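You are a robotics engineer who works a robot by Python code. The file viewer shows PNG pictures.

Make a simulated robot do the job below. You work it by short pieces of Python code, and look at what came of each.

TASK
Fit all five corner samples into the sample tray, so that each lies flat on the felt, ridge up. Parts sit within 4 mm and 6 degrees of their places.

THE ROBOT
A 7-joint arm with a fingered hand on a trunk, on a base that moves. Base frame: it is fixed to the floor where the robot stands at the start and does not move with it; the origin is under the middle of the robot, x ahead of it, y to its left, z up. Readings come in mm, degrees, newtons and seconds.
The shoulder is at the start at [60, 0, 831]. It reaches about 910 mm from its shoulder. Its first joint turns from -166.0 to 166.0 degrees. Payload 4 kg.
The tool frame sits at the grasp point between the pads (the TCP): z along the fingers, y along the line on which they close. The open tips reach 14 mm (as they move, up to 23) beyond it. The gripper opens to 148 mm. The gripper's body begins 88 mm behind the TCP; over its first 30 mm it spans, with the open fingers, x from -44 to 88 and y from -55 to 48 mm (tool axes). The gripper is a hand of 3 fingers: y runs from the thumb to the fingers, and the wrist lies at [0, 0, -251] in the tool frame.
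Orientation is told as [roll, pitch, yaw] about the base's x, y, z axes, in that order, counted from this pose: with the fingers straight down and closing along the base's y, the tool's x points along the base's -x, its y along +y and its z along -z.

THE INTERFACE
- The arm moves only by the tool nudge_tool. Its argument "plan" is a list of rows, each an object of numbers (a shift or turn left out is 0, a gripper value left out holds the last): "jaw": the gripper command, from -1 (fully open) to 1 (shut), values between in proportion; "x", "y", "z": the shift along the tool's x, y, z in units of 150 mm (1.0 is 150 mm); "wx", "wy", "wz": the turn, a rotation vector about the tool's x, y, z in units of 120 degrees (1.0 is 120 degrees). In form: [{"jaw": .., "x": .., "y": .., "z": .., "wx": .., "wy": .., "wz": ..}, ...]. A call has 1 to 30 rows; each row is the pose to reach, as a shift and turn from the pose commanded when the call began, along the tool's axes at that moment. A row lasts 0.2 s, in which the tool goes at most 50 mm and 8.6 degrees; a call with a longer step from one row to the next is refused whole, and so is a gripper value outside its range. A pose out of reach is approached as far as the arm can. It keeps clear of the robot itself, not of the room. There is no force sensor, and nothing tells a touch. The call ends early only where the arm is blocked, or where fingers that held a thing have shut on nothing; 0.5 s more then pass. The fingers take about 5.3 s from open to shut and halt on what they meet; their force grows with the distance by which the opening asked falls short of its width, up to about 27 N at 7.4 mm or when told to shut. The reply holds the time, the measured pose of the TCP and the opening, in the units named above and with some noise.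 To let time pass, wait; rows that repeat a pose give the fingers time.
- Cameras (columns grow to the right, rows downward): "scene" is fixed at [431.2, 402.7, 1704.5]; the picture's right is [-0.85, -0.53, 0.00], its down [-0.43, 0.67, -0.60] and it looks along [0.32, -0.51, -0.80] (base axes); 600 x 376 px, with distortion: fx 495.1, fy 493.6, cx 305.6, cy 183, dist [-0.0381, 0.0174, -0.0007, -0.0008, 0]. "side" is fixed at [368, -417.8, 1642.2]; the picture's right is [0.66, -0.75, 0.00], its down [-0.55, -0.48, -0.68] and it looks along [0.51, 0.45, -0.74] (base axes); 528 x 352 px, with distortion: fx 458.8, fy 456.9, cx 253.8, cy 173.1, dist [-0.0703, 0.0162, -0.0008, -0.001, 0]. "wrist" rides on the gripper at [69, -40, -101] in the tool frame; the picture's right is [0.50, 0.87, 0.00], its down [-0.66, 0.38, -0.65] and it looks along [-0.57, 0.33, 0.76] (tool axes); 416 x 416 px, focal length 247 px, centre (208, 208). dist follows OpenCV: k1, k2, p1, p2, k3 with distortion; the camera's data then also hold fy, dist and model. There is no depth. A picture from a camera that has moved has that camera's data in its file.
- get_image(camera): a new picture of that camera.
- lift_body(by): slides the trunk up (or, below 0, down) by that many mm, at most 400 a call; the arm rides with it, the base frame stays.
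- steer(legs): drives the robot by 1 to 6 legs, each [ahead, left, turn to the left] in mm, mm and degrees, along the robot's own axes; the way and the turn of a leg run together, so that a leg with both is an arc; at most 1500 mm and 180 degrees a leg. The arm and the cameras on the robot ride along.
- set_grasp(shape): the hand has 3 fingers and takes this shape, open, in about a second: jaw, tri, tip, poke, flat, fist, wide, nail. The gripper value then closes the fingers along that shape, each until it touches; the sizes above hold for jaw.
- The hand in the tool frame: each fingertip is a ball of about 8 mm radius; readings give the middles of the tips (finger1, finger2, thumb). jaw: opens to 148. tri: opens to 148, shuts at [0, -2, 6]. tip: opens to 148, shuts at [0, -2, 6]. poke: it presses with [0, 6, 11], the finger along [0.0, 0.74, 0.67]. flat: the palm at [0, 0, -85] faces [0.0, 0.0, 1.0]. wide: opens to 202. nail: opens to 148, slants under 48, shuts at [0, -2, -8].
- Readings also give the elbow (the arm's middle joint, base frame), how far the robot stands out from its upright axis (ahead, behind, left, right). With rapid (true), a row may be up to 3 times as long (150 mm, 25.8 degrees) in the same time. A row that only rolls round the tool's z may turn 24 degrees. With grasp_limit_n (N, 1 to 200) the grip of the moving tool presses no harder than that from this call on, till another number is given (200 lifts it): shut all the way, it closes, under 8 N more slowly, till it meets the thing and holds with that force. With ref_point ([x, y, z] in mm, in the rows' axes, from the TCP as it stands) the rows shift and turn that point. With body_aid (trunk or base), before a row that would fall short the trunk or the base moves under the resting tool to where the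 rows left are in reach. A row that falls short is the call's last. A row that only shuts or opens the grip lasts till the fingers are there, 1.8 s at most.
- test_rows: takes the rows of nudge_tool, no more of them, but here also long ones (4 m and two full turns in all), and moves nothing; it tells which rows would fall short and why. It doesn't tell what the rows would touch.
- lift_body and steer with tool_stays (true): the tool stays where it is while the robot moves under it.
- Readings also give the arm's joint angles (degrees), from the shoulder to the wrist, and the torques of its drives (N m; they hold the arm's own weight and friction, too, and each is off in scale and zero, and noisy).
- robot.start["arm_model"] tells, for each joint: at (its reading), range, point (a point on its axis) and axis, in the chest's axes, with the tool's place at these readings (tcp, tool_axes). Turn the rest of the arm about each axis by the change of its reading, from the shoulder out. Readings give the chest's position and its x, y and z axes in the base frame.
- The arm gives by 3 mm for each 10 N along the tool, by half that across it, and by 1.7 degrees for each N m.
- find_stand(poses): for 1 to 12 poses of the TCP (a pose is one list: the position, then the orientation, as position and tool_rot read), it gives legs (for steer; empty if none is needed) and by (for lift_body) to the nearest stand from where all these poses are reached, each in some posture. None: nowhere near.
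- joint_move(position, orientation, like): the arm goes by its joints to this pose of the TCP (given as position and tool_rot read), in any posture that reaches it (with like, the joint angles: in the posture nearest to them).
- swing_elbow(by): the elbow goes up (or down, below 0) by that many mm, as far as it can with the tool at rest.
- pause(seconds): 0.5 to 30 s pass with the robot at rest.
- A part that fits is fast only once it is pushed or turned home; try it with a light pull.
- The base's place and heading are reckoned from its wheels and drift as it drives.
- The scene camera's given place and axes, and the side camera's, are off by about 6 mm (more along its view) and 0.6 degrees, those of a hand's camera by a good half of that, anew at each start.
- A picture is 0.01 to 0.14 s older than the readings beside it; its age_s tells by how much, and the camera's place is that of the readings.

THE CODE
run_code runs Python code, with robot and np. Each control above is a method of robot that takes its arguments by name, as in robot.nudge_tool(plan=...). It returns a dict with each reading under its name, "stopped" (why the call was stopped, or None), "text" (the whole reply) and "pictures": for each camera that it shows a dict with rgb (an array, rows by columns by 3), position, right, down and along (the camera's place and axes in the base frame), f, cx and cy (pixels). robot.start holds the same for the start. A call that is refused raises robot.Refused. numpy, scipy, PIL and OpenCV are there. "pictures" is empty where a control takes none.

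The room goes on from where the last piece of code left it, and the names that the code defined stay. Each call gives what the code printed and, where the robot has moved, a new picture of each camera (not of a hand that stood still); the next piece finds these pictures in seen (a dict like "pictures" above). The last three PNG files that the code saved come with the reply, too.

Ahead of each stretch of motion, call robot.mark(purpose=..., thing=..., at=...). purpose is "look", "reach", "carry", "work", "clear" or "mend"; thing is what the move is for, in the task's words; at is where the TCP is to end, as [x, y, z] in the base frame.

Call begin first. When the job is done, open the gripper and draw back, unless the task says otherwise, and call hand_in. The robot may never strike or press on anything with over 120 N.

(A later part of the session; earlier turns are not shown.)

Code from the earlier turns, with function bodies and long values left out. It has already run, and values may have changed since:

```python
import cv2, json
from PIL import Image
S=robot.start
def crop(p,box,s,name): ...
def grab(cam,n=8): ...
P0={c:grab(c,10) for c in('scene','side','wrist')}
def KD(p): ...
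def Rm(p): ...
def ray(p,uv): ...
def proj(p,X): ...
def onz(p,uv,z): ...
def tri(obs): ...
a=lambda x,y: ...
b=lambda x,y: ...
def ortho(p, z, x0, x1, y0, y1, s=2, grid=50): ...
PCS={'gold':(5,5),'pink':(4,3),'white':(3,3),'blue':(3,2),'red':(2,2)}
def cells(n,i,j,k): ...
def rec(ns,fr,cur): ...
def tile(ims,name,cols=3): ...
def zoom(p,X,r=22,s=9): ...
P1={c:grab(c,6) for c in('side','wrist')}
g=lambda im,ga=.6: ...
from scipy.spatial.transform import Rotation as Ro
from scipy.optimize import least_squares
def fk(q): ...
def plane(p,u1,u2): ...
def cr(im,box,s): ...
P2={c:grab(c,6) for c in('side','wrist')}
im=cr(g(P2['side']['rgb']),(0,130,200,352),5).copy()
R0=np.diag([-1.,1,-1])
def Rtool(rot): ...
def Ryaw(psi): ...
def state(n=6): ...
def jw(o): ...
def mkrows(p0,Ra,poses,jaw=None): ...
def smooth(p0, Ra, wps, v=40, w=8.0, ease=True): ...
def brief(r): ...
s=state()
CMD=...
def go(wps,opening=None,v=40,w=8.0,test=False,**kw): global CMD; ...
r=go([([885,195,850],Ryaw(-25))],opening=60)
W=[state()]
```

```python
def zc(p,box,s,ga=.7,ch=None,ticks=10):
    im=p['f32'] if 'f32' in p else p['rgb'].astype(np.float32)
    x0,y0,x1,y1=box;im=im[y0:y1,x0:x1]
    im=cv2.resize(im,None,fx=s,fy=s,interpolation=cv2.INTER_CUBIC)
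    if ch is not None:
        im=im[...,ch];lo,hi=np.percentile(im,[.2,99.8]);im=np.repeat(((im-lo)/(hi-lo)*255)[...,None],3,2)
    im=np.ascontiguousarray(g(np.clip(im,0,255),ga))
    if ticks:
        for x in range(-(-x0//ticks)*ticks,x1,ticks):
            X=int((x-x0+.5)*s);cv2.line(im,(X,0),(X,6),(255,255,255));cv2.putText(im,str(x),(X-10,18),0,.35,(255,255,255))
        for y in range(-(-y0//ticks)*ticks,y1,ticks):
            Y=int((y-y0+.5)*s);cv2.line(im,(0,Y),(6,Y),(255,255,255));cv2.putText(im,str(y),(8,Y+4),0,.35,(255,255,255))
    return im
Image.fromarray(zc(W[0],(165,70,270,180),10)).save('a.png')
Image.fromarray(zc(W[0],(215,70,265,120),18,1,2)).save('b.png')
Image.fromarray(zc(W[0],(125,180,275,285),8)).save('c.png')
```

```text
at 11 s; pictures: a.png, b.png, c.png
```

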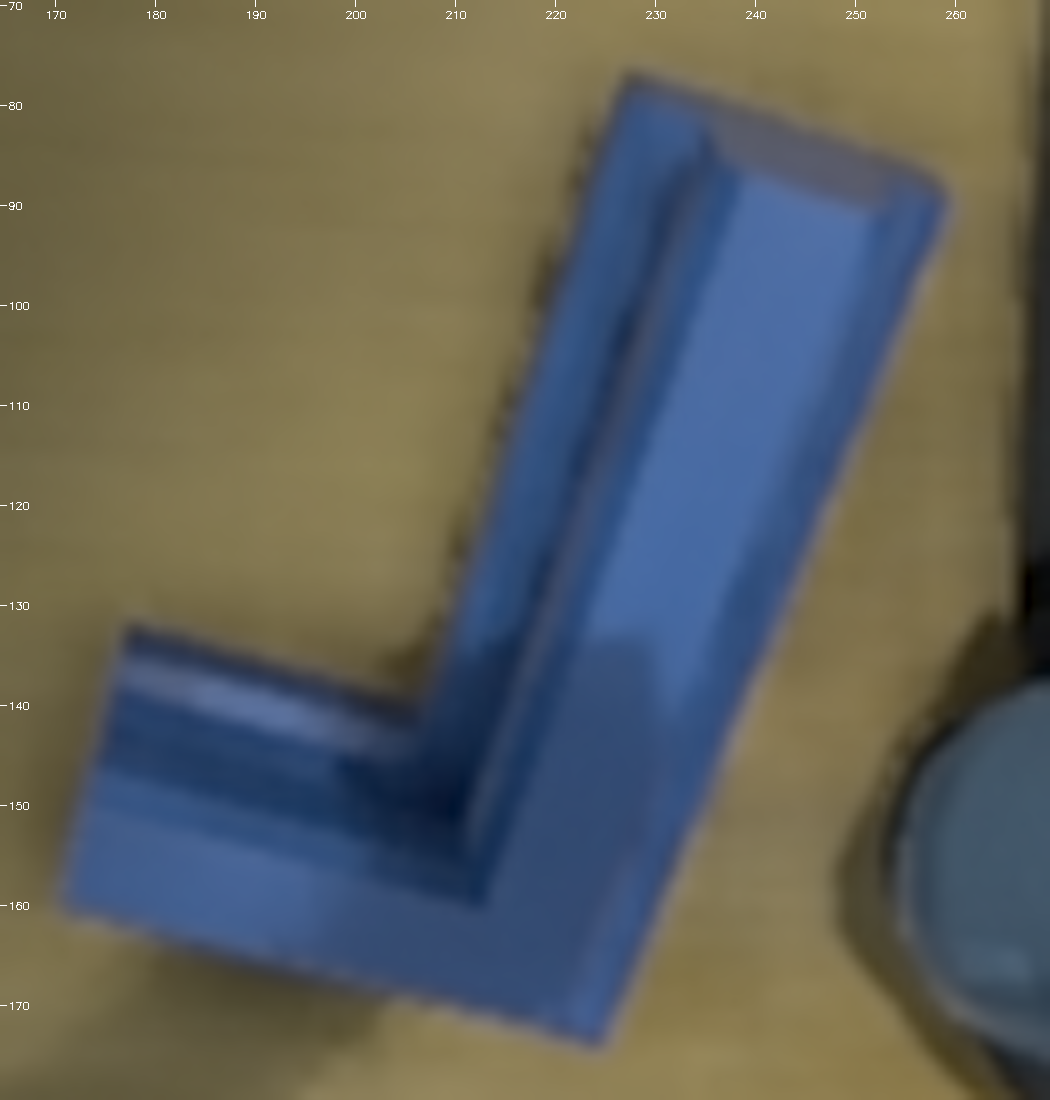

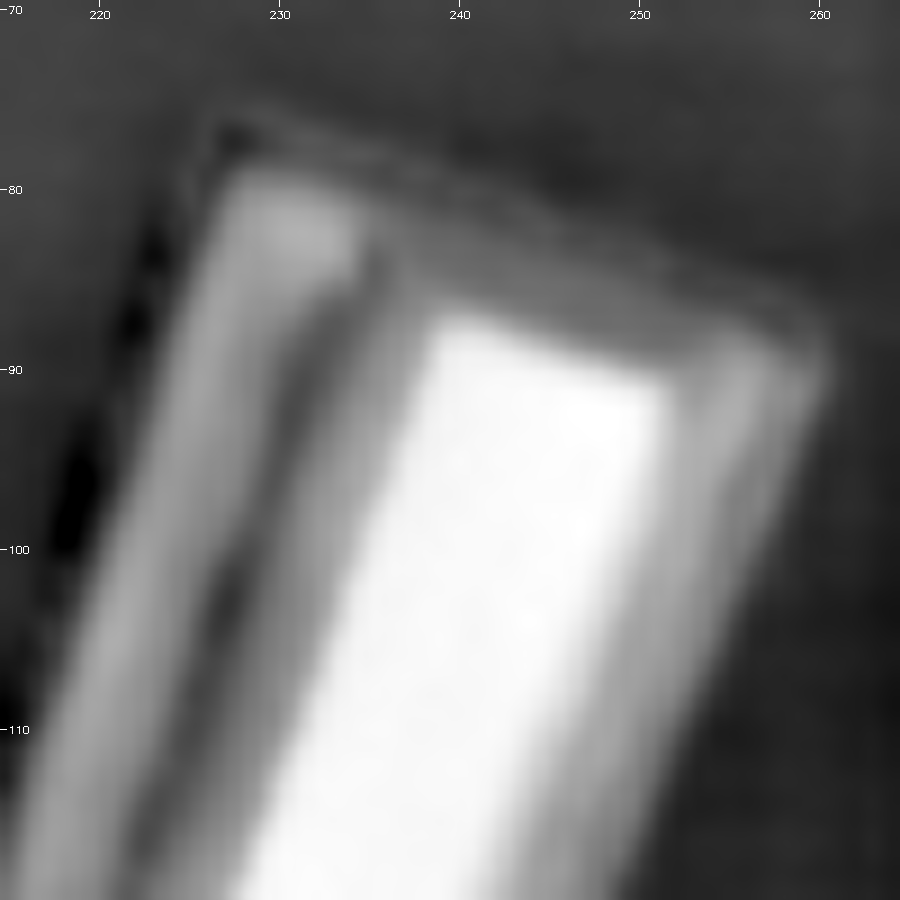

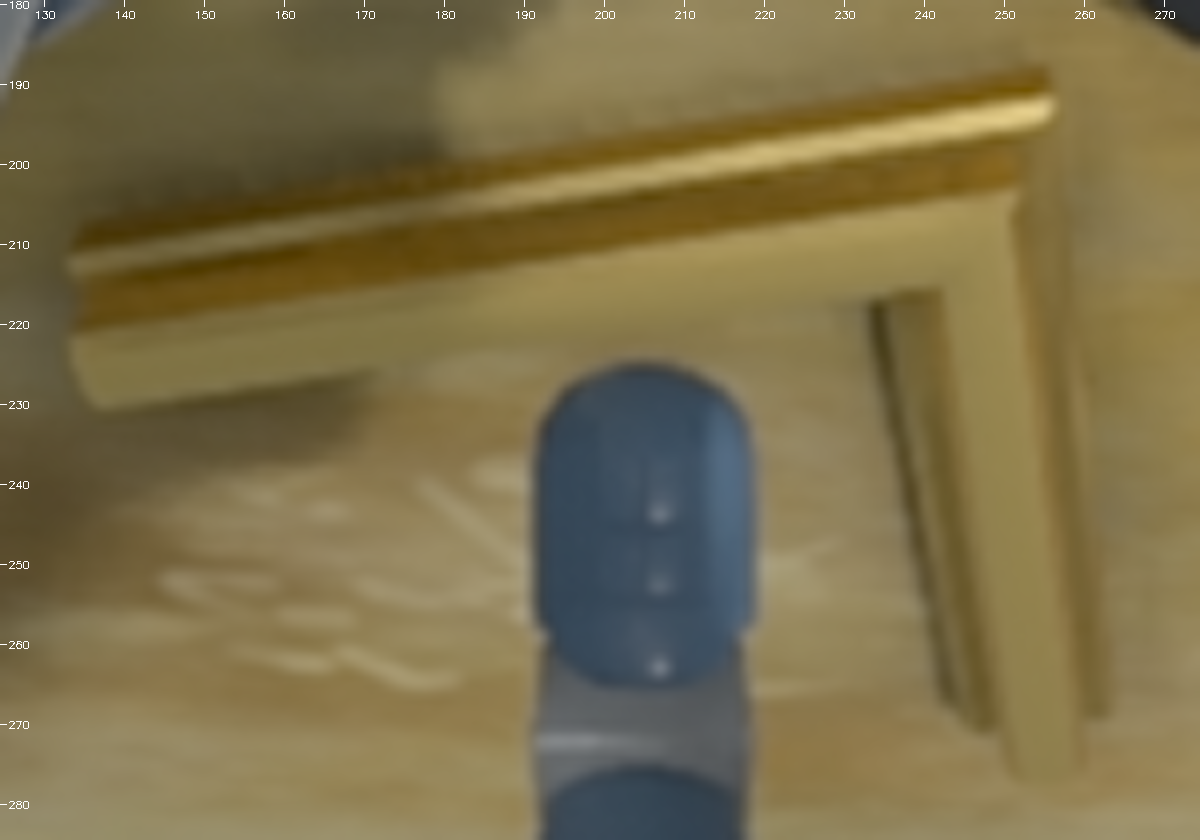

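```python
def pw_(pose,abz):
    x,y,z,t=pose;c,s=np.cos(np.radians(t)),np.sin(np.radians(t));abz=np.atleast_2d(np.array(abz,float))
    return np.c_[x+c*abz[:,0]-s*abz[:,1],y+s*abz[:,0]+c*abz[:,1],z+abz[:,2]]
def res(v):
    bx,by,bt,gx,gy,gt,c,hw,hf,rw,hs,tw,H=v
    B=[((2*c+hw,hw,0),(226.8,76)),((2*c+hw,-hw,0),(258.3,86.7)),((2*c+hw,tw,H),(238.7,86.3)),((2*c+hw,-tw,H),(252,90.7)),((tw,tw,H),(213,160.3)),
       ((hw,c+hw,0),(177,131.5)),((hw,c+hw,hf),(176,135.3)),((rw,c+hw,hs),(173.5,146.3)),((tw,c+hw,H),(172,150.5)),((-tw,c+hw,H),(170.2,160.5)),((hw,hw,0),(206.3,141)),((-tw,-tw,H),(222,173.5)),((rw,rw,hs),(211.3,156.5)),((2*c+hw,rw,hs),(236.3,84.6))]
    G=[((-hw,-hw,0),(255.5,187.5)),((-hw,-hw,hf),(256,191)),((-rw,-rw,hs),(252,202.5)),((4*c+hw,-hw,0),(134.5,207.5)),((4*c+hw,-hw,hf),(133,211.5)),((4*c+hw,-rw,hs),(133.5,221.3)),((4*c+hw,tw,H),(136,231)),((tw,4*c+hw,H),(251,277.5)),((-tw,4*c+hw,H),(259,276.5))]
    return np.r_[(proj(W[0],pw_((bx,by,760,bt),[k for k,u in B]))-[u for k,u in B]).ravel(),(proj(W[0],pw_((gx,gy,760,gt),[k for k,u in G]))-[u for k,u in G]).ravel()]
f=least_squares(res,[910,205,168,965,235,-74,25,12,6,6,14,5,16]);print(f.x,f.fun)
for n,o in [('knot',[(W[0],(168,316.3)),(P1['wrist'],(64.7,233.3)),(P2['wrist'],(100.3,172.5))]),('knot2',[(W[0],(183,293.3)),(P1['wrist'],(83.3,214.7)),(P2['wrist'],(116.5,155.7))]),('dot',[(P1['wrist'],(273.5,117.2)),(P2['wrist'],(251.7,76.7))])]:
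    print(n,tri(o))
```

```text
[911.1 202.9 168.6 956.6 236.  -73.4  25.   12.2   5.8   6.2  14.    4.9  17.4] [-0.5  0.2  0.1  0.1 -0.3  0.2  0.2  0.2 -0.3  0.1  0.   0.4  0.3 -0.3  0.2  0.2  0.9 -0.4  0.4  0.2  0.3 -1.  -1.5 -0.3  0.3 -0.  -0.2 -0.2  0.
  0.2  0.4  0.4 -0.3  0.2 -0.7 -0.1 -0.5 -0.3 -0.5 -0.3  0.6  0.   0.6  0.2  0.5  0.3]
knot (array([1239.9,  153.4,  748. ]), [np.float64(0.42161636048092244), np.float64(1.2958393189299697), np.float64(1.1972189748126172)])
knot2 (array([1159.5,  178.6,  748.7]), [np.float64(0.38548344113601996), np.float64(0.6194731092080924), np.float64(0.2411469349324825)])
dot (array([800.8, 391. , 751.3]), [np.float64(0.9013877055043074), np.float64(0.9013877055044289)])
at 11 s; pictures: none, as the robot has not moved
```

```python
def attach(p,r):
    p['tcp']=np.array(r['position'],float);p['R']=Rtool(r['tool_rot']);p['tips']=np.array(r['fingertips'],float);p['q']=r['joint angles'];return p
attach(W[0],r);attach(P0['wrist'],S)
for p in(W[0],P0['wrist']):
    print(p['R'].T@(p['position']-p['tcp']), np.round(Rm(p)@p['R'],4).tolist())
def sph(p,C,rad,n=60):
    d=C-p['position'];L=np.linalg.norm(d);d/=L;e=np.cross(d,[.3,.5,.1]);e/=np.linalg.norm(e);f=np.cross(d,e);t=np.linspace(0,2*np.pi,n,endpoint=False)
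    return proj(p,C-d*rad*rad/L+rad*np.sqrt(1-(rad/L)**2)*(np.outer(np.cos(t),e)+np.outer(np.sin(t),f)))
def tipview(p,rad=8):
    o=[]
    for t in p['tips']:
        C=p['tcp']+p['R']@t;u=proj(p,C)[0];x0=int(np.clip(u[0]-40,0,336));y0=int(u[1]-40)
        im=zc(p,(x0,y0,x0+80,y0+80),5)
        for q in sph(p,C,rad): cv2.circle(im,tuple(((q-[x0,y0]+.5)*5).astype(int).tolist()),1,(255,0,0),-1)
        o.append(im)
    return o
tile(tipview(W[0])+tipview(P0['wrist']),'a.png')
```

```text
[  68.5  -40.6 -101.6] [[0.501, 0.8654, -0.0013], [-0.6556, 0.3785, -0.6535], [-0.5651, 0.3283, 0.757]]
[  69.7  -40.  -101. ] [[0.5025, 0.8645, 0.0012], [-0.6529, 0.3803, -0.655], [-0.5667, 0.3284, 0.7556]]
at 11 s; pictures: a.png
```

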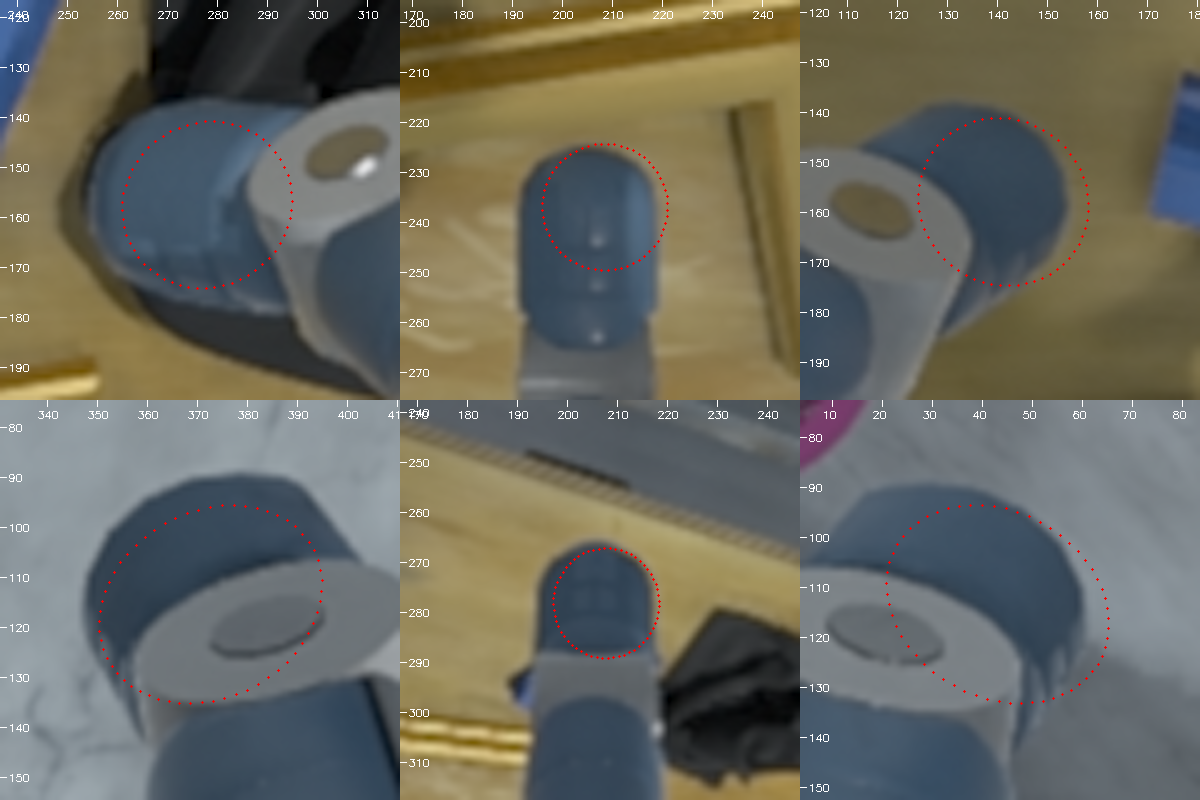

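```python
from scipy.ndimage import map_coordinates, gaussian_filter
def orthon(M):
    U,_,V=np.linalg.svd(M);return U@V
def adj(p,m):
    # m: shift (cam axes, mm), turn (cam axes, deg)
    q=dict(p);R=orthon(Rm(p));q['position']=p['position']+R.T@m[:3]
    R2=Ro.from_rotvec(np.radians(m[3:6])).as_matrix().T@R
    q['right'],q['down'],q['along']=R2;return q
def samp(p,uv):
    im=p['f32'];sh=uv.shape[:-1];uv=uv.reshape(-1,2)
    return np.stack([map_coordinates(im[...,c],[uv[:,1],uv[:,0]],order=3,mode='nearest') for c in range(3)],-1).reshape(*sh,3)
def tipedges(p,k,c0,r0,angs,rng=4):
    a=np.radians(angs);d=np.c_[np.cos(a),np.sin(a)];ts=np.arange(r0-rng,r0+rng,.1)
    v=samp(p,np.array(c0)+d[:,None]*ts[None,:,None]);gr=np.linalg.norm(np.gradient(v,axis=1),axis=2)
    return np.array(c0)+d*ts[gr.argmax(1)][:,None]
TE=[(W[0],0,tipedges(W[0],0,(273,156),19,np.arange(130,270,10),2.5)),(W[0],1,tipedges(W[0],1,(205,238),13.5,np.arange(180,361,12),2.5)),(W[0],2,tipedges(W[0],2,(135,157),19,np.arange(-100,25,10),2.5)),
    (P0['wrist'],0,tipedges(P0['wrist'],0,(373,114),25,np.arange(160,310,10))),(P0['wrist'],1,tipedges(P0['wrist'],1,(206,278),12,np.r_[180,192,204,216,300,312,324,336,348,360],2.5)),(P0['wrist'],2,tipedges(P0['wrist'],2,(37,113),24,np.arange(-120,20,10)))]
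def tipres(m,rad):
    o=[]
    for p,k,e in TE:
        q=adj(p,m)
        # tool pose from the camera data
        Rt=orthon(Rm(p)).T@RC;C=p['position']+Rt@(p['tips'][k]-TC)
        d=ray(q,e);v=C-q['position'];o.append(np.linalg.norm(np.cross(d,v),axis=1)-rad)
    return o
TC=np.array([69.3,-40.0,-101.2]);RC=orthon(np.array([[.5,.866,0],[-.6548,.378,-.6545],[-.5668,.3272,.756]]))
f=least_squares(lambda v:np.r_[np.concatenate(tipres(v[:6],v[6]))/1.0,v[:3]/3.5,v[3:6]/.35],[0]*6+[8]);print(np.round(f.x,2).tolist())
for o in tipres(f.x[:6],f.x[6]):print(o)
```

```text
[1.95, 0.19, 2.34, 0.12, 0.01, 0.11, 9.0]
[ 0.   0.1 -0.   0.2  0.   0.1  0.2  0.4  0.6  1.4  0.4  0.5  0.5  0.5]
[-0.5 -0.8 -0.5 -0.5 -0.4 -0.7 -0.8 -0.6 -0.5 -0.5 -0.3  0.   0.2  0.3  0.1  0. ]
[ 0.3  0.1  0.2  0.2  0.3  0.2  0.4  0.3  0.3  0.2  0.1  0.  -0.3]
[-0.1 -0.1 -0.2 -0.1 -0.2  0.  -0.1 -0.1 -0.  -0.2 -0.1 -0.2 -0.2 -0.1  0.3]
[ 0.1  0.3  0.5  0.5  0.   0.2  0.1 -0.1 -0.3 -0.5]
[-0.2 -0.3 -0.4 -0.2 -0.1 -0.2  0.  -0.1 -0.   0.1 -0.1  0.  -0.1 -0.1]
at 11 s; pictures: none, as the robot has not moved
```

```python
def patch(p,X,h=20,st=1.0):
    t=np.arange(-h,h+.01,st);A,B=np.meshgrid(t,t,indexing='ij')
    uv=proj(p,np.c_[X[0]+A.ravel(),X[1]+B.ravel(),np.full(A.size,X[2])]).astype(np.float32)
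    H_,W_=p['rgb'].shape[:2]
    if uv.min()<1 or uv[:,0].max()>W_-2 or uv[:,1].max()>H_-2: return None
    return cv2.remap(p['f32'],uv[:,0].reshape(A.shape),uv[:,1].reshape(A.shape),cv2.INTER_CUBIC)
def hp(im,s1=1.5,s2=6):
    a=np.log(im.sum(2)+10);return (gaussian_filter(a,s1)-gaussian_filter(a,s2)).astype(np.float32)
def match(pr,p,X,h=16,sr=10,s1=1.5,X2=None):
    X2=np.array(X if X2 is None else X2,float)
    a=patch(pr,X,h+sr);b=patch(p,X2,h+sr)
    if a is None or b is None: return None
    c=cv2.matchTemplate(hp(b,s1),hp(a,s1)[sr:-sr,sr:-sr],cv2.TM_CCOEFF_NORMED);i,j=np.unravel_index(c.argmax(),c.shape)
    if min(i,j)==0 or max(i,j)==2*sr: return None
    di=.5*(c[i-1,j]-c[i+1,j])/(c[i-1,j]-2*c[i,j]+c[i+1,j]);dj=.5*(c[i,j-1]-c[i,j+1])/(c[i,j-1]-2*c[i,j]+c[i,j+1])
    return c.max(),proj(p,X2+[i+di-sr,j+dj-sr,0])[0]
M=f.x[:6].copy()
V={'w0':W[0],'p1':P1['wrist'],'p2':P2['wrist'],'scene':P0['scene'],'side':P0['side']}
FE=[(1228,152),(1152,176),(1050,190),(1070,158),(1030,192),(1072,228),(1047,330),(1178,314),(1116,368),(1006,395),(798,388),(1060,135),(850,55)]
OB=[]
for X in FE:
    X=np.array([X[0],X[1],757.]);ref=adj(V['p2'],M);o={'p2':proj(ref,X)[0]};sc={}
    for k,p in V.items():
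        if k=='p2':continue
        m=match(ref,adj(p,M) if k[0] in 'wp' else p,X,14,12)
        if m and m[0]>.75:o[k]=m[1];sc[k]=round(float(m[0]),2)
    print(X,sc);OB.append(o)
def ba(v):
    m=v[:6];cams={k:adj(p,m if k[0] in 'wp' else (v[8:14] if k=='scene' else v[14:20])) for k,p in V.items()}
    o=[np.concatenate(tipres(m,v[6]))/2,m[:3]/3.5,m[3:]/.35,v[8:11]/6,v[11:14]/.6,v[14:17]/6,v[17:20]/.6]
    for i,ob in enumerate(OB):
        X=np.r_[v[20+2*i:22+2*i],v[7]]
        for k,u in ob.items(): o.append((proj(cams[k],X)[0]-u)/.3)
    return np.concatenate(o)
f=least_squares(ba,np.r_[M,9,757,np.zeros(12),np.ravel(FE)],loss='soft_l1');sd=np.sqrt(np.diag(np.linalg.inv(f.jac.T@f.jac)))
print(np.round(f.x[:20],2).tolist(),np.round(sd[:8],2).tolist(),np.std(f.fun[100:]));BA0=f.x.copy()
```

```text
[1228.  152.  757.] {'w0': 0.89, 'p1': 0.89, 'scene': 0.9, 'side': 0.83}
[1152.  176.  757.] {'w0': 0.76, 'p1': 0.99, 'scene': 0.99, 'side': 0.99}
[1050.  190.  757.] {'p1': 0.96, 'scene': 0.98, 'side': 0.96}
[1070.  158.  757.] {'w0': 0.96, 'p1': 0.97, 'scene': 0.99, 'side': 0.96}
[1030.  192.  757.] {'p1': 0.96, 'scene': 0.98, 'side': 0.98}
[1072.  228.  757.] {'p1': 0.98, 'scene': 0.97, 'side': 0.98}
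[1047.  330.  757.] {'w0': 0.97, 'p1': 0.99, 'scene': 0.98, 'side': 0.99}
[1178.  314.  757.] {'w0': 0.97, 'p1': 0.98, 'scene': 0.98, 'side': 0.97}
[1116.  368.  757.] {'p1': 0.97, 'scene': 0.96, 'side': 0.96}
[1006.  395.  757.] {'p1': 0.99, 'scene': 0.98, 'side': 0.97}
[798. 388. 757.] {'p1': 0.98}
[1060.  135.  757.] {'w0': 0.97, 'p1': 0.97, 'scene': 0.99, 'side': 0.96}
[850.  55. 757.] {}
[1.7, 0.25, 0.97, 0.13, 0.06, 0.0, 8.94, 749.41, -6.51, 3.88, 16.63, -0.45, -0.16, 0.04, -0.97, -3.15, 2.09, -0.07, -0.12, 0.38] [0.41, 0.72, 1.12, 0.09, 0.12, 0.13, 0.43, 1.44] 1.1829758321064539
at 11 s; pictures: none, as the robot has not moved
```

```python
M=BA0[:6].copy();ZT=749.5;MSC=BA0[8:14];MSI=BA0[14:20]
G=dict(c=26.2,hw=12.6,hf=6.,rw=6.5,hs=14.8,tw=5.1,H=18.2)
def pedges(n,G):
    A,B=PCS[n];LA=(A-1)*G['c']+G['hw'];LB=(B-1)*G['c']+G['hw']
    pr=[(G['hw'],0,1.),(G['hw'],G['hf'],.7),(G['rw'],G['hs'],.4),(G['tw'],G['H'],1. if n!='gold' else .5)]
    E=[]
    for d,z,wt in pr:
        for s in(1,-1):
            E.append(((LA,s*d,z),(s*d,s*d,z),wt));E.append(((s*d,s*d,z),(s*d,LB,z),wt))
    for (d,z,wt) in (pr[0],pr[3]):
        E.append(((LA,-d,z),(LA,d,z),1.));E.append(((-d,LB,z),(d,LB,z),1.))
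    for s in(1,-1):
        for (d,z),(d2,z2) in [((G['hw'],G['hf']),(G['rw'],G['hf']+1)),((G['rw'],G['hf']+1),(G['rw'],G['hs']))]:
            E.append(((LA,s*d,z),(LA,s*d2,z2),.7));E.append(((s*d,LB,z),(s*d2,LB,z2),.7))
    return E
def pheight(n,G,a,b):
    A,B=PCS[n];LA=(A-1)*G['c']+G['hw'];LB=(B-1)*G['c']+G['hw']
    d=np.abs(np.minimum(a,b));h=np.interp(d,[0,G['tw'],G['rw'],G['rw']+.01,G['hw']],[G['H'],G['H'],G['hs'],G['hf'],G['hf']])
    return np.where((d<G['hw'])&(a<LA)&(b<LB),h,-99)
def T6(po):
    po=list(po)+[0,0];return np.array(po[:3],float),Ro.from_euler('xyz',[po[4],po[5],po[3]],degrees=True).as_matrix()
def toW(po,L): t,R=T6(po);return np.asarray(L,float)@R.T+t
def toL(po,X): t,R=T6(po);return (X-t)@R
def edges(n,G): return tedges(G) if n=='tray' else pedges(n,G)
def height(n,G,a,b): return theight(G,a,b) if n=='tray' else pheight(n,G,a,b)
def visible(p,X,objs,G):
    d=p['position']-X;d/=np.linalg.norm(d,axis=1)[:,None]
    Q=X[:,None]+d[:,None]*np.arange(.6,70,.6)[None,:,None];ok=np.ones(len(X),bool)
    for n,po in objs.items():
        L=toL(po,Q);ok&=~((L[...,2]<height(n,G,L[...,0],L[...,1])-.05)&(L[...,2]>(-30 if n=='tray' else 0))).any(1)
    uv=proj(p,X);H_,W_=p['rgb'].shape[:2];ok&=(uv[:,0]>4)&(uv[:,1]>4)&(uv[:,0]<W_-5)&(uv[:,1]<H_-5)
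    if 'mask' in p:
        ij=np.clip(uv.round().astype(int),0,[W_-1,H_-1]);ok&=p['mask'][ij[:,1],ij[:,0]]==0
    return ok
def measure(p,n,objs,G,rng=2.,step=4.,thr=4.):
    out=[];E=edges(n,G);ts=np.arange(-rng-.25,rng+.26,.25)
    for k,(a,b,wt) in enumerate(E):
        a=np.array(a);b=np.array(b);L=np.linalg.norm(b-a);m=max(1,int(L/step)-1);fr=(np.arange(m)+1)/(m+1)
        X=toW(objs[n],a+np.outer(fr,b-a));ok=visible(p,X,objs,G)
        if not ok.any():continue
        fr=fr[ok];uv=proj(p,X[ok]);t=proj(p,toW(objs[n],a+np.outer(fr+.01,b-a)))-uv
        if np.linalg.norm(t[0])*100<3.5: continue
        t/=np.linalg.norm(t,axis=1)[:,None];nr=np.c_[-t[:,1],t[:,0]]
        U=uv[:,None,None]+nr[:,None,None]*ts[None,:,None,None]+t[:,None,None]*np.array([-1.5,-.5,.5,1.5])[None,None,:,None]
        if 'sp' not in p:
            from scipy.ndimage import spline_filter
            p['sp']=[spline_filter(p['f32'][...,c].astype(float)) for c in range(3)]
        v=np.stack([map_coordinates(s_,[U[...,1],U[...,0]],order=3,prefilter=False,mode='nearest') for s_ in p['sp']],-1).mean(2)
        gr=np.linalg.norm(np.gradient(v,.25,axis=1),axis=2)
        for i in range(len(fr)):
            y=gr[i];pk=[j for j in range(1,len(ts)-1) if y[j]>=y[j-1] and y[j]>y[j+1] and y[j]>thr]
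            if not pk:continue
            j=max(pk,key=lambda j:y[j]*np.exp(-.5*(ts[j]/rng)**2));o=ts[j]+.25*.5*(y[j-1]-y[j+1])/(y[j-1]-2*y[j]+y[j+1])
            out.append((k,fr[i],*(uv[i]+o*nr[i]),*nr[i],wt*min(1,y[j]/14)))
    return np.array(out).reshape(-1,7)
def eres(p,n,po,G,ms):
    if not len(ms): return np.zeros(0)
    E=edges(n,G);A=np.array([e[0] for e in E]);B=np.array([e[1] for e in E]);k=ms[:,0].astype(int)
    uv=proj(p,toW(po,A[k]+ms[:,1:2]*(B[k]-A[k])));return ((uv-ms[:,2:4])*ms[:,4:6]).sum(1)*ms[:,6]
def fit(ps,objs,free,G,gfree=(),rngs=(3,2,1.3,1.0),say=True):
    objs={n:np.array(list(po)+[0]*(6-len(po)),float) for n,po in objs.items()};G=dict(G)
    keys=[(n,i) for n,ix in free.items() for i in ix]
    def un(v):
        o={n:po.copy() for n,po in objs.items()};g_=dict(G)
        for (n,i),x in zip(keys,v):o[n][i]=x
        for k,x in zip(gfree,v[len(keys):]):g_[k]=x
        return o,g_
    for rg in rngs:
        MS=[(p,n,measure(p,n,objs,G,rg)) for p in ps for n in free]
        v0=np.array([objs[n][i] for n,i in keys]+[G[k] for k in gfree])
        def rs(v):
            o,g_=un(v);return np.concatenate([eres(p,n,o[n],g_,ms) for p,n,ms in MS]+[(v-v0)*.03])
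        f=least_squares(rs,v0,loss='cauchy',f_scale=max(.25,rg/5));objs,G=un(f.x)
    if say:print({n:np.round(objs[n],2).tolist() for n in free},{k:round(float(G[k]),2) for k in gfree},'n',len(f.fun),'mad',np.median(np.abs(f.fun)).round(2))
    return objs,G
def over(p,objs,G,box,s,ga=.7,which=None):
    im=zc(p,box,s,ga)
    for n in (which or objs):
        for a,b,wt in edges(n,G):
            a=np.array(a);b=np.array(b);fr=np.linspace(0,1,max(2,int(np.linalg.norm(b-a)/1.5)))
            X=toW(objs[n],a+np.outer(fr,b-a));X=X[visible(p,X,objs,G)]
            if len(X):
                for q in proj(p,X): cv2.circle(im,tuple(((q-box[:2]+.5)*s).astype(int).tolist()),1,(0,255,255) if n=='tray' else ((0,255,0) if n in('red','pink') else (255,0,0)),-1)
    return im
w0=adj(W[0],M);w0['mask']=np.zeros((416,416),np.uint8);cv2.circle(w0['mask'],(205,238),15,1,-1)
k=(W[0]['position'][2]-ZT)/(W[0]['position'][2]-760);cp=W[0]['position'][:2]
O={'blue':[*(cp+k*(np.array([911.1,202.9])-cp)+[0,1.8]),ZT,168.6],'gold':[*(cp+k*(np.array([956.6,236])-cp)+[0,1.8]),ZT,-73.4]}
O,_=fit([w0],O,{'blue':(0,1,3),'gold':(0,1,3)},G,rngs=(4,3,2))
O,G2=fit([w0],O,{'blue':(0,1,3),'gold':(0,1,3)},G,list(G),rngs=(1.5,1.2,1))
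Image.fromarray(over(w0,O,G2,(125,70,275,285),6)).save('a.png')
```

```text
{'blue': [916.57, 205.46, 749.5, 168.06, 0.0, 0.0], 'gold': [964.48, 240.17, 749.5, -73.34, 0.0, 0.0]} {} n 476 mad 0.19
{'blue': [916.33, 205.39, 749.5, 168.1, 0.0, 0.0], 'gold': [964.11, 240.56, 749.5, -73.38, 0.0, 0.0]} {'c': 26.27, 'hw': 12.64, 'hf': 6.58, 'rw': 6.52, 'hs': 15.59, 'tw': 4.82, 'H': 18.86} n 442 mad 0.06
at 11 s; pictures: a.png
```

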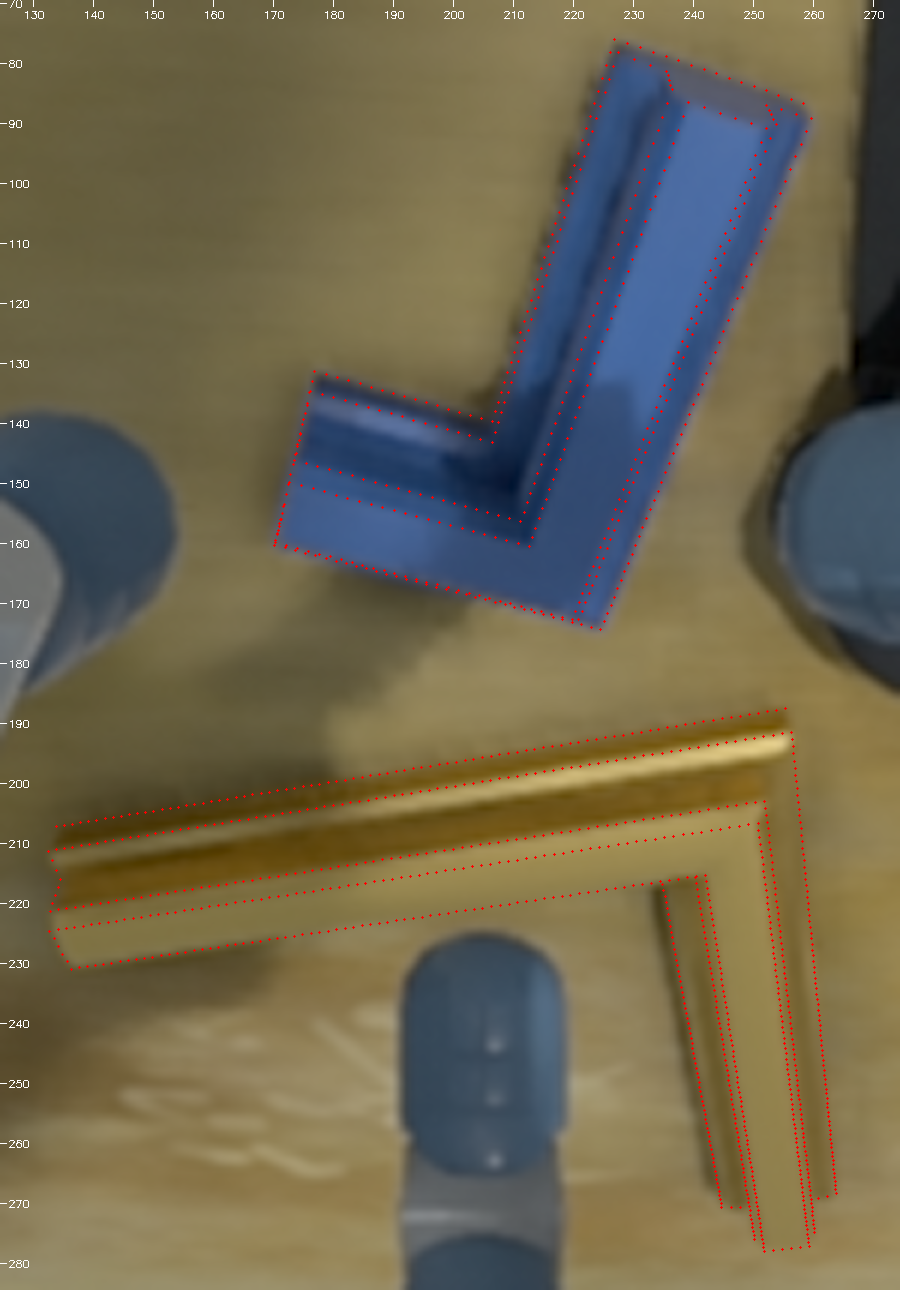

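```python
G=dict(G2);G.update(ix=80.,iy=66.8,hr=7.,wr=21.,tb=12.,l0=-52.,l1=26.,ly=40.,hl=7.)
def tedges(G):
    ix,iy,hr,wr,tb=[G[k] for k in('ix','iy','hr','wr','tb')];l0,l1,ly,hl=[G[k] for k in('l0','l1','ly','hl')];E=[]
    def poly(P,z,wt):
        for a,b in zip(P[:-1],P[1:]):E.append(((*a,z),(*b,z),wt))
    I=[(l0,iy),(-ix,iy),(-ix,-iy),(ix,-iy),(ix,iy),(l1,iy)];Lb=[(l0,iy),(l0,ly),(l1,ly),(l1,iy)]
    poly(I,0,1);poly(I,hr,1);poly(Lb,0,1);poly(Lb,hl,1)
    ox,oy=ix+wr,iy+wr;Ou=[(ox,oy),(-ox,oy),(-ox,-oy),(ox,-oy),(ox,oy)];poly(Ou,hr,.6);poly(Ou,-tb,.4)
    return E
def theight(G,a,b):
    h=np.where((abs(a)<G['ix'])&(abs(b)<G['iy']),np.where((a>G['l0'])&(a<G['l1'])&(b>G['ly']),G['hl'],0),G['hr'])
    return np.where((abs(a)<G['ix']+G['wr'])&(abs(b)<G['iy']+G['wr']),h,-99)
sc0=adj(P0['scene'],MSC);si0=adj(P0['side'],MSI)
a=lambda x,y:(60+(x+.5)/4-.5,90+(y+.5)/4-.5)
b=lambda x,y:(170+(x+.5)/4-.5,110+(y+.5)/4-.5)
I4=np.array([tri([(sc0,a(*u)),(si0,b(*v))])[0] for u,v in[((403,139),(883,225)),((596,227),(764,371)),((468,373),(590,270)),((268,271),(712,144))]]);print(I4)
O['tray']=[*I4.mean(0)[:2],I4[:,2].mean()-7,2.6]
for n,u,t in[('white',(788,555),17),('pink',(850,291),122),('red',(628,310),160)]:
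    O[n]=[*onz(sc0,[a(*u)],ZT+19)[0][:2],ZT,t]
O,_=fit([sc0,si0],O,{n:(0,1,3) for n in('white','pink','red')},G,rngs=(2,1.3,1))
O,G=fit([sc0,si0],O,{'tray':(0,1,2,3)},G,['ix','iy','hr','wr','tb','l0','l1','ly','hl'],rngs=(1.5,1.2,1,1))
tile([over(sc0,O,G,(105,105,310,265),6)],'a.png',1);tile([over(si0,O,G,(222,128,415,292),6)],'b.png',1)
```

```text
[[1225.4 -140.   767.3]
 [1070.5 -146.3  767.5]
 [1063.2  -18.   770.8]
 [1216.9  -12.1  768.9]]
{'white': [834.18, -17.63, 749.5, 18.63, 0.0, 0.0], 'pink': [911.53, -188.53, 749.5, 124.86, 0.0, 0.0], 'red': [1016.8, -105.05, 749.5, 161.17, 0.0, 0.0]} {} n 970 mad 0.14
{'tray': [1144.8, -78.3, 761.69, 2.58, 0.0, 0.0]} {'ix': 78.36, 'iy': 65.34, 'hr': 7.16, 'wr': 19.74, 'tb': 10.66, 'l0': -51.72, 'l1': 20.99, 'ly': 39.91, 'hl': 7.05} n 979 mad 0.06
at 11 s; pictures: a.png, b.png
```

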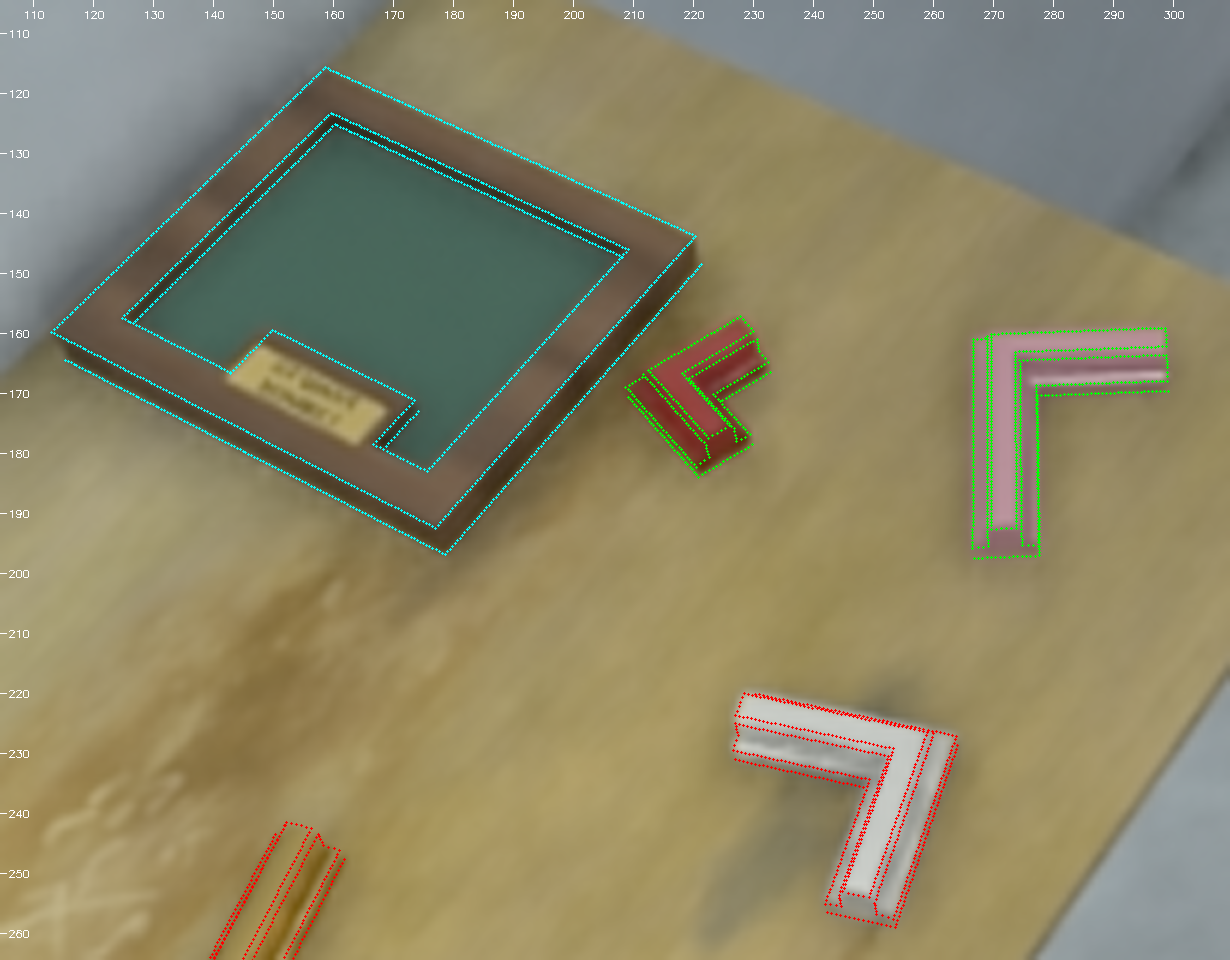

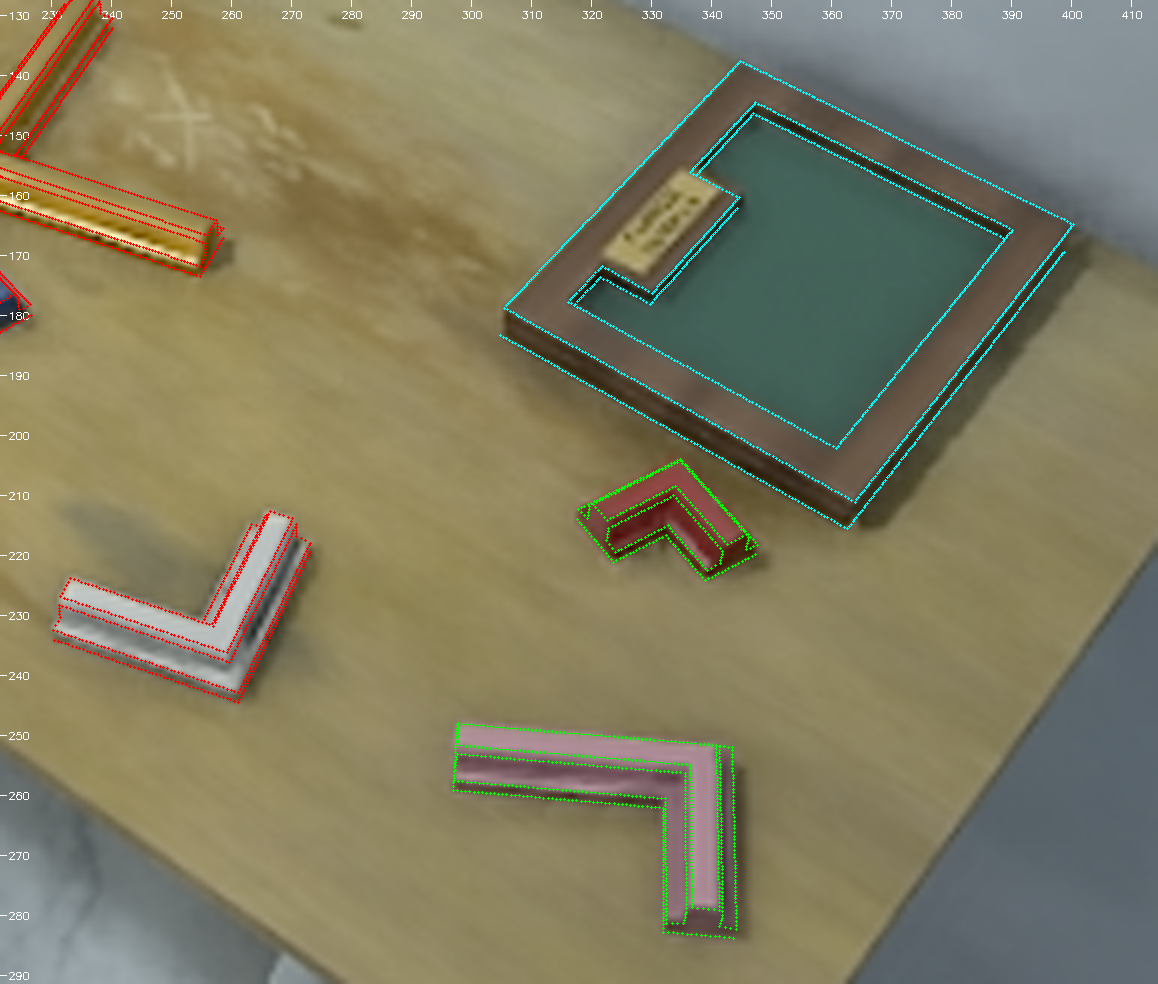

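```python
def onplane(p,uv,n,d):
    r_=ray(p,uv);t=(d-np.dot(n,p['position']))/(r_@n);return p['position']+r_*t[:,None]
def toolcam(p):
    q=dict(p);q['position']=TC.copy();q['right'],q['down'],q['along']=RC;return adj(q,M)
tc=toolcam(W[0])
for nm,uv,n,er in[('thumb',[(28,185),(115,159.5),(8,184),(17,120)],np.array([1,0,0.]),np.array([0,-1,0])),('f1',[(367.5,186.5),(306,147),(403,186),(384,120)],np.array([.5,-.866,0]),np.array([.866,.5,0]))]:
    for off in(9,11):
        X=onplane(tc,uv,n,off);print(nm,off,np.c_[X@er,X[:,2]].round(0).tolist())
Image.fromarray(zc(sc0,(150,20,400,170),5,.6)).save('a.png');Image.fromarray(zc(si0,(330,130,528,352),5,.5)).save('b.png')
sd_=grab('side',4);Image.fromarray(zc(sd_,(150,60,260,190),8,.6)).save('c.png')
```

```text
thumb 9 [[62.0, -44.0], [45.0, -15.0], [65.0, -46.0], [78.0, -17.0]]
thumb 11 [[61.0, -46.0], [45.0, -18.0], [65.0, -48.0], [77.0, -20.0]]
f1 9 [[60.0, -43.0], [52.0, -11.0], [67.0, -48.0], [77.0, -16.0]]
f1 11 [[59.0, -45.0], [52.0, -14.0], [66.0, -49.0], [76.0, -19.0]]
at 11 s; pictures: a.png, b.png, c.png
```

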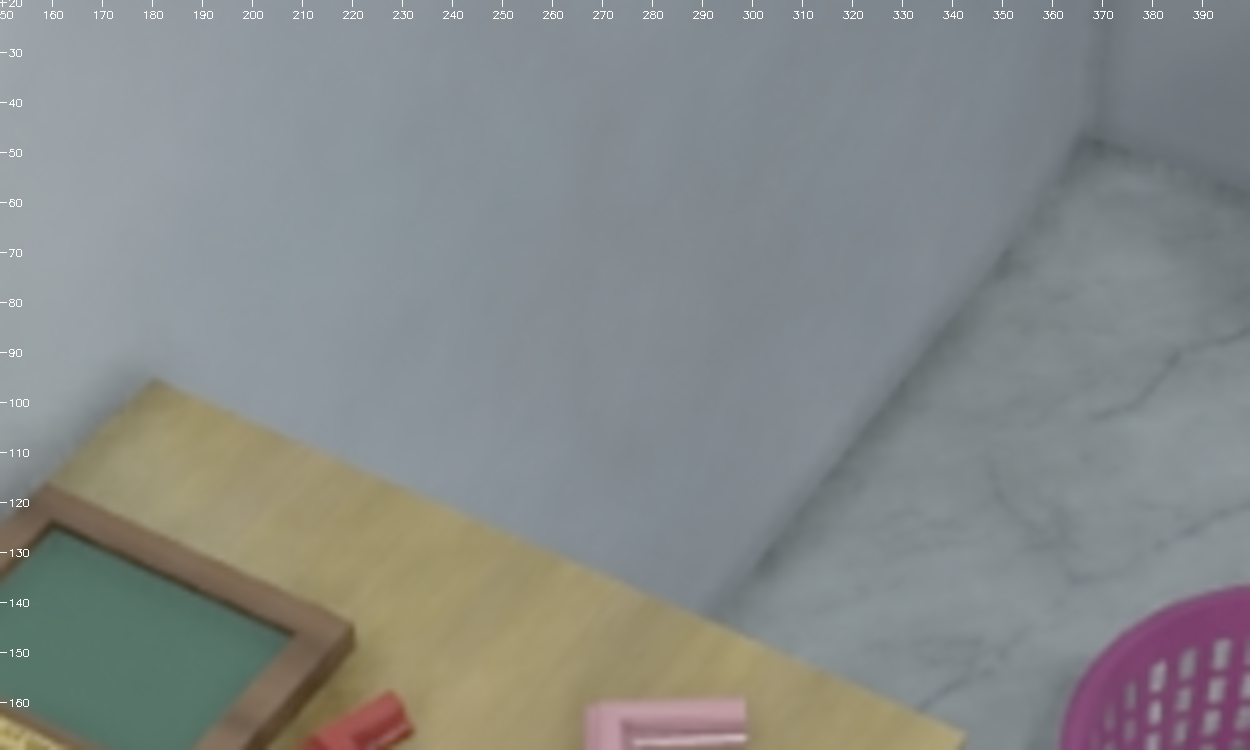

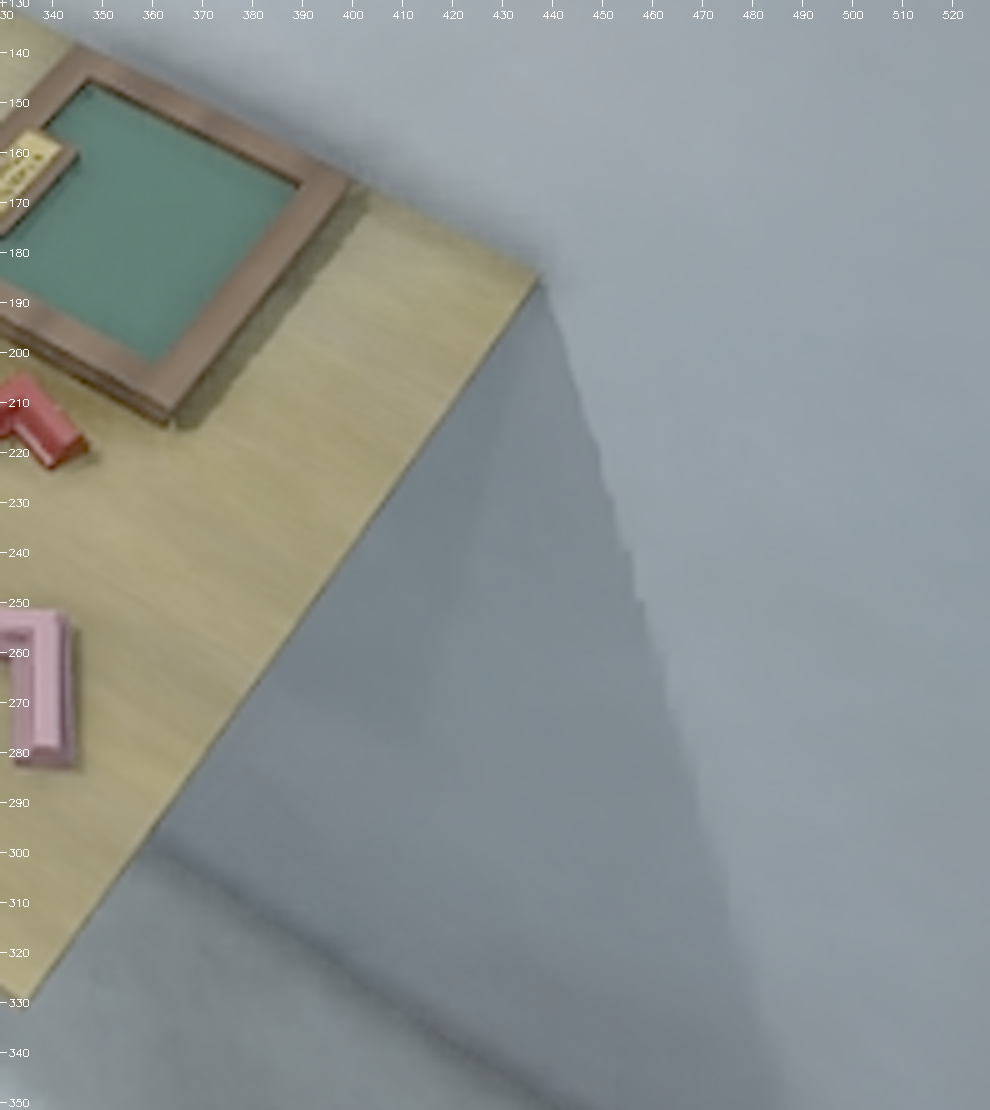

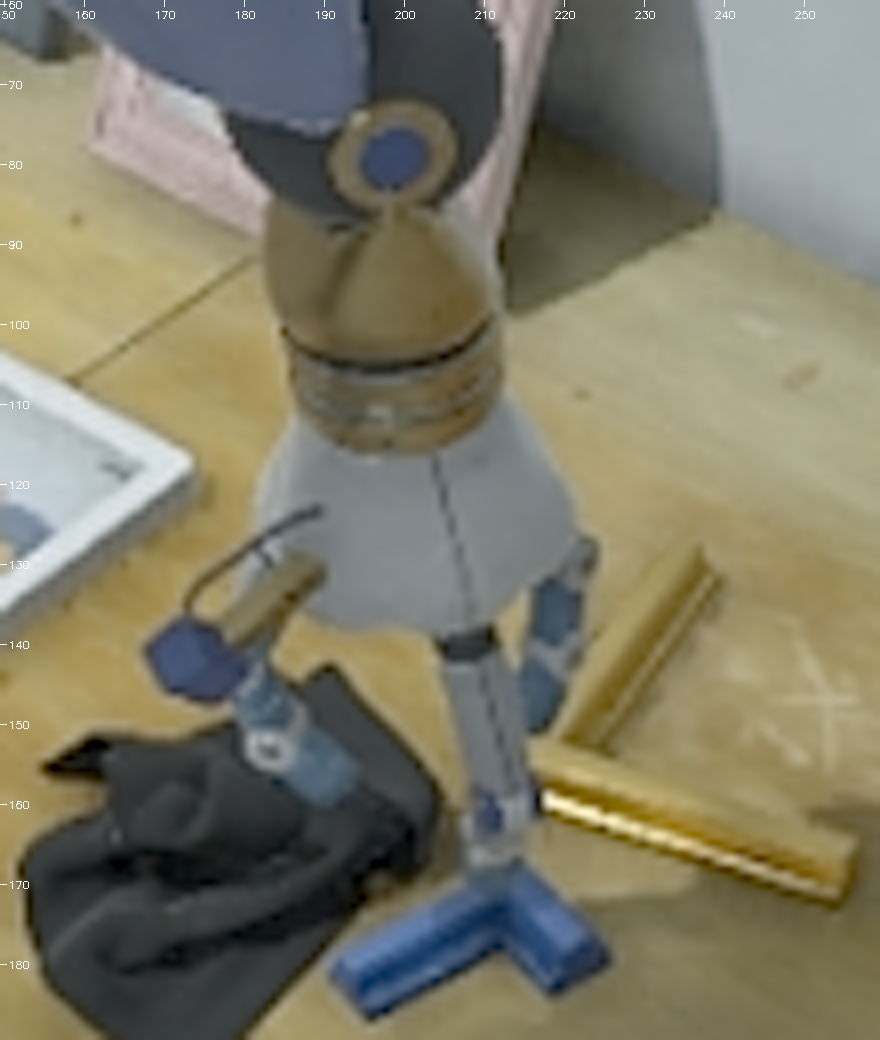

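```python
def tipsat(r_): return np.array([[.866*r_,.5*r_,6],[-.866*r_,.5*r_,6],[0,-r_,6]])
psi=O['blue'][3]-180
gp=toW(O['blue'],[[27,-4.8,15+6]])[0];print(gp,psi)
ims=[]
for p in(w0,adj(P1['wrist'],M),si0):
  for z in(ZT,ZT+15):
    im=g(ortho(p,z,830,970,160,290,3,50))
    for t in tipsat(24):
        X=gp+Ryaw(psi)@t;cv2.circle(im,(int((290-X[1])*3),int((970-X[0])*3)),24,(255,0,0))
    ims.append(im)
tile(ims[::2]+ims[1::2],'a.png')
```

```text
[890.9 215.6 770.5] -11.897158757109196
at 11 s; pictures: a.png
```

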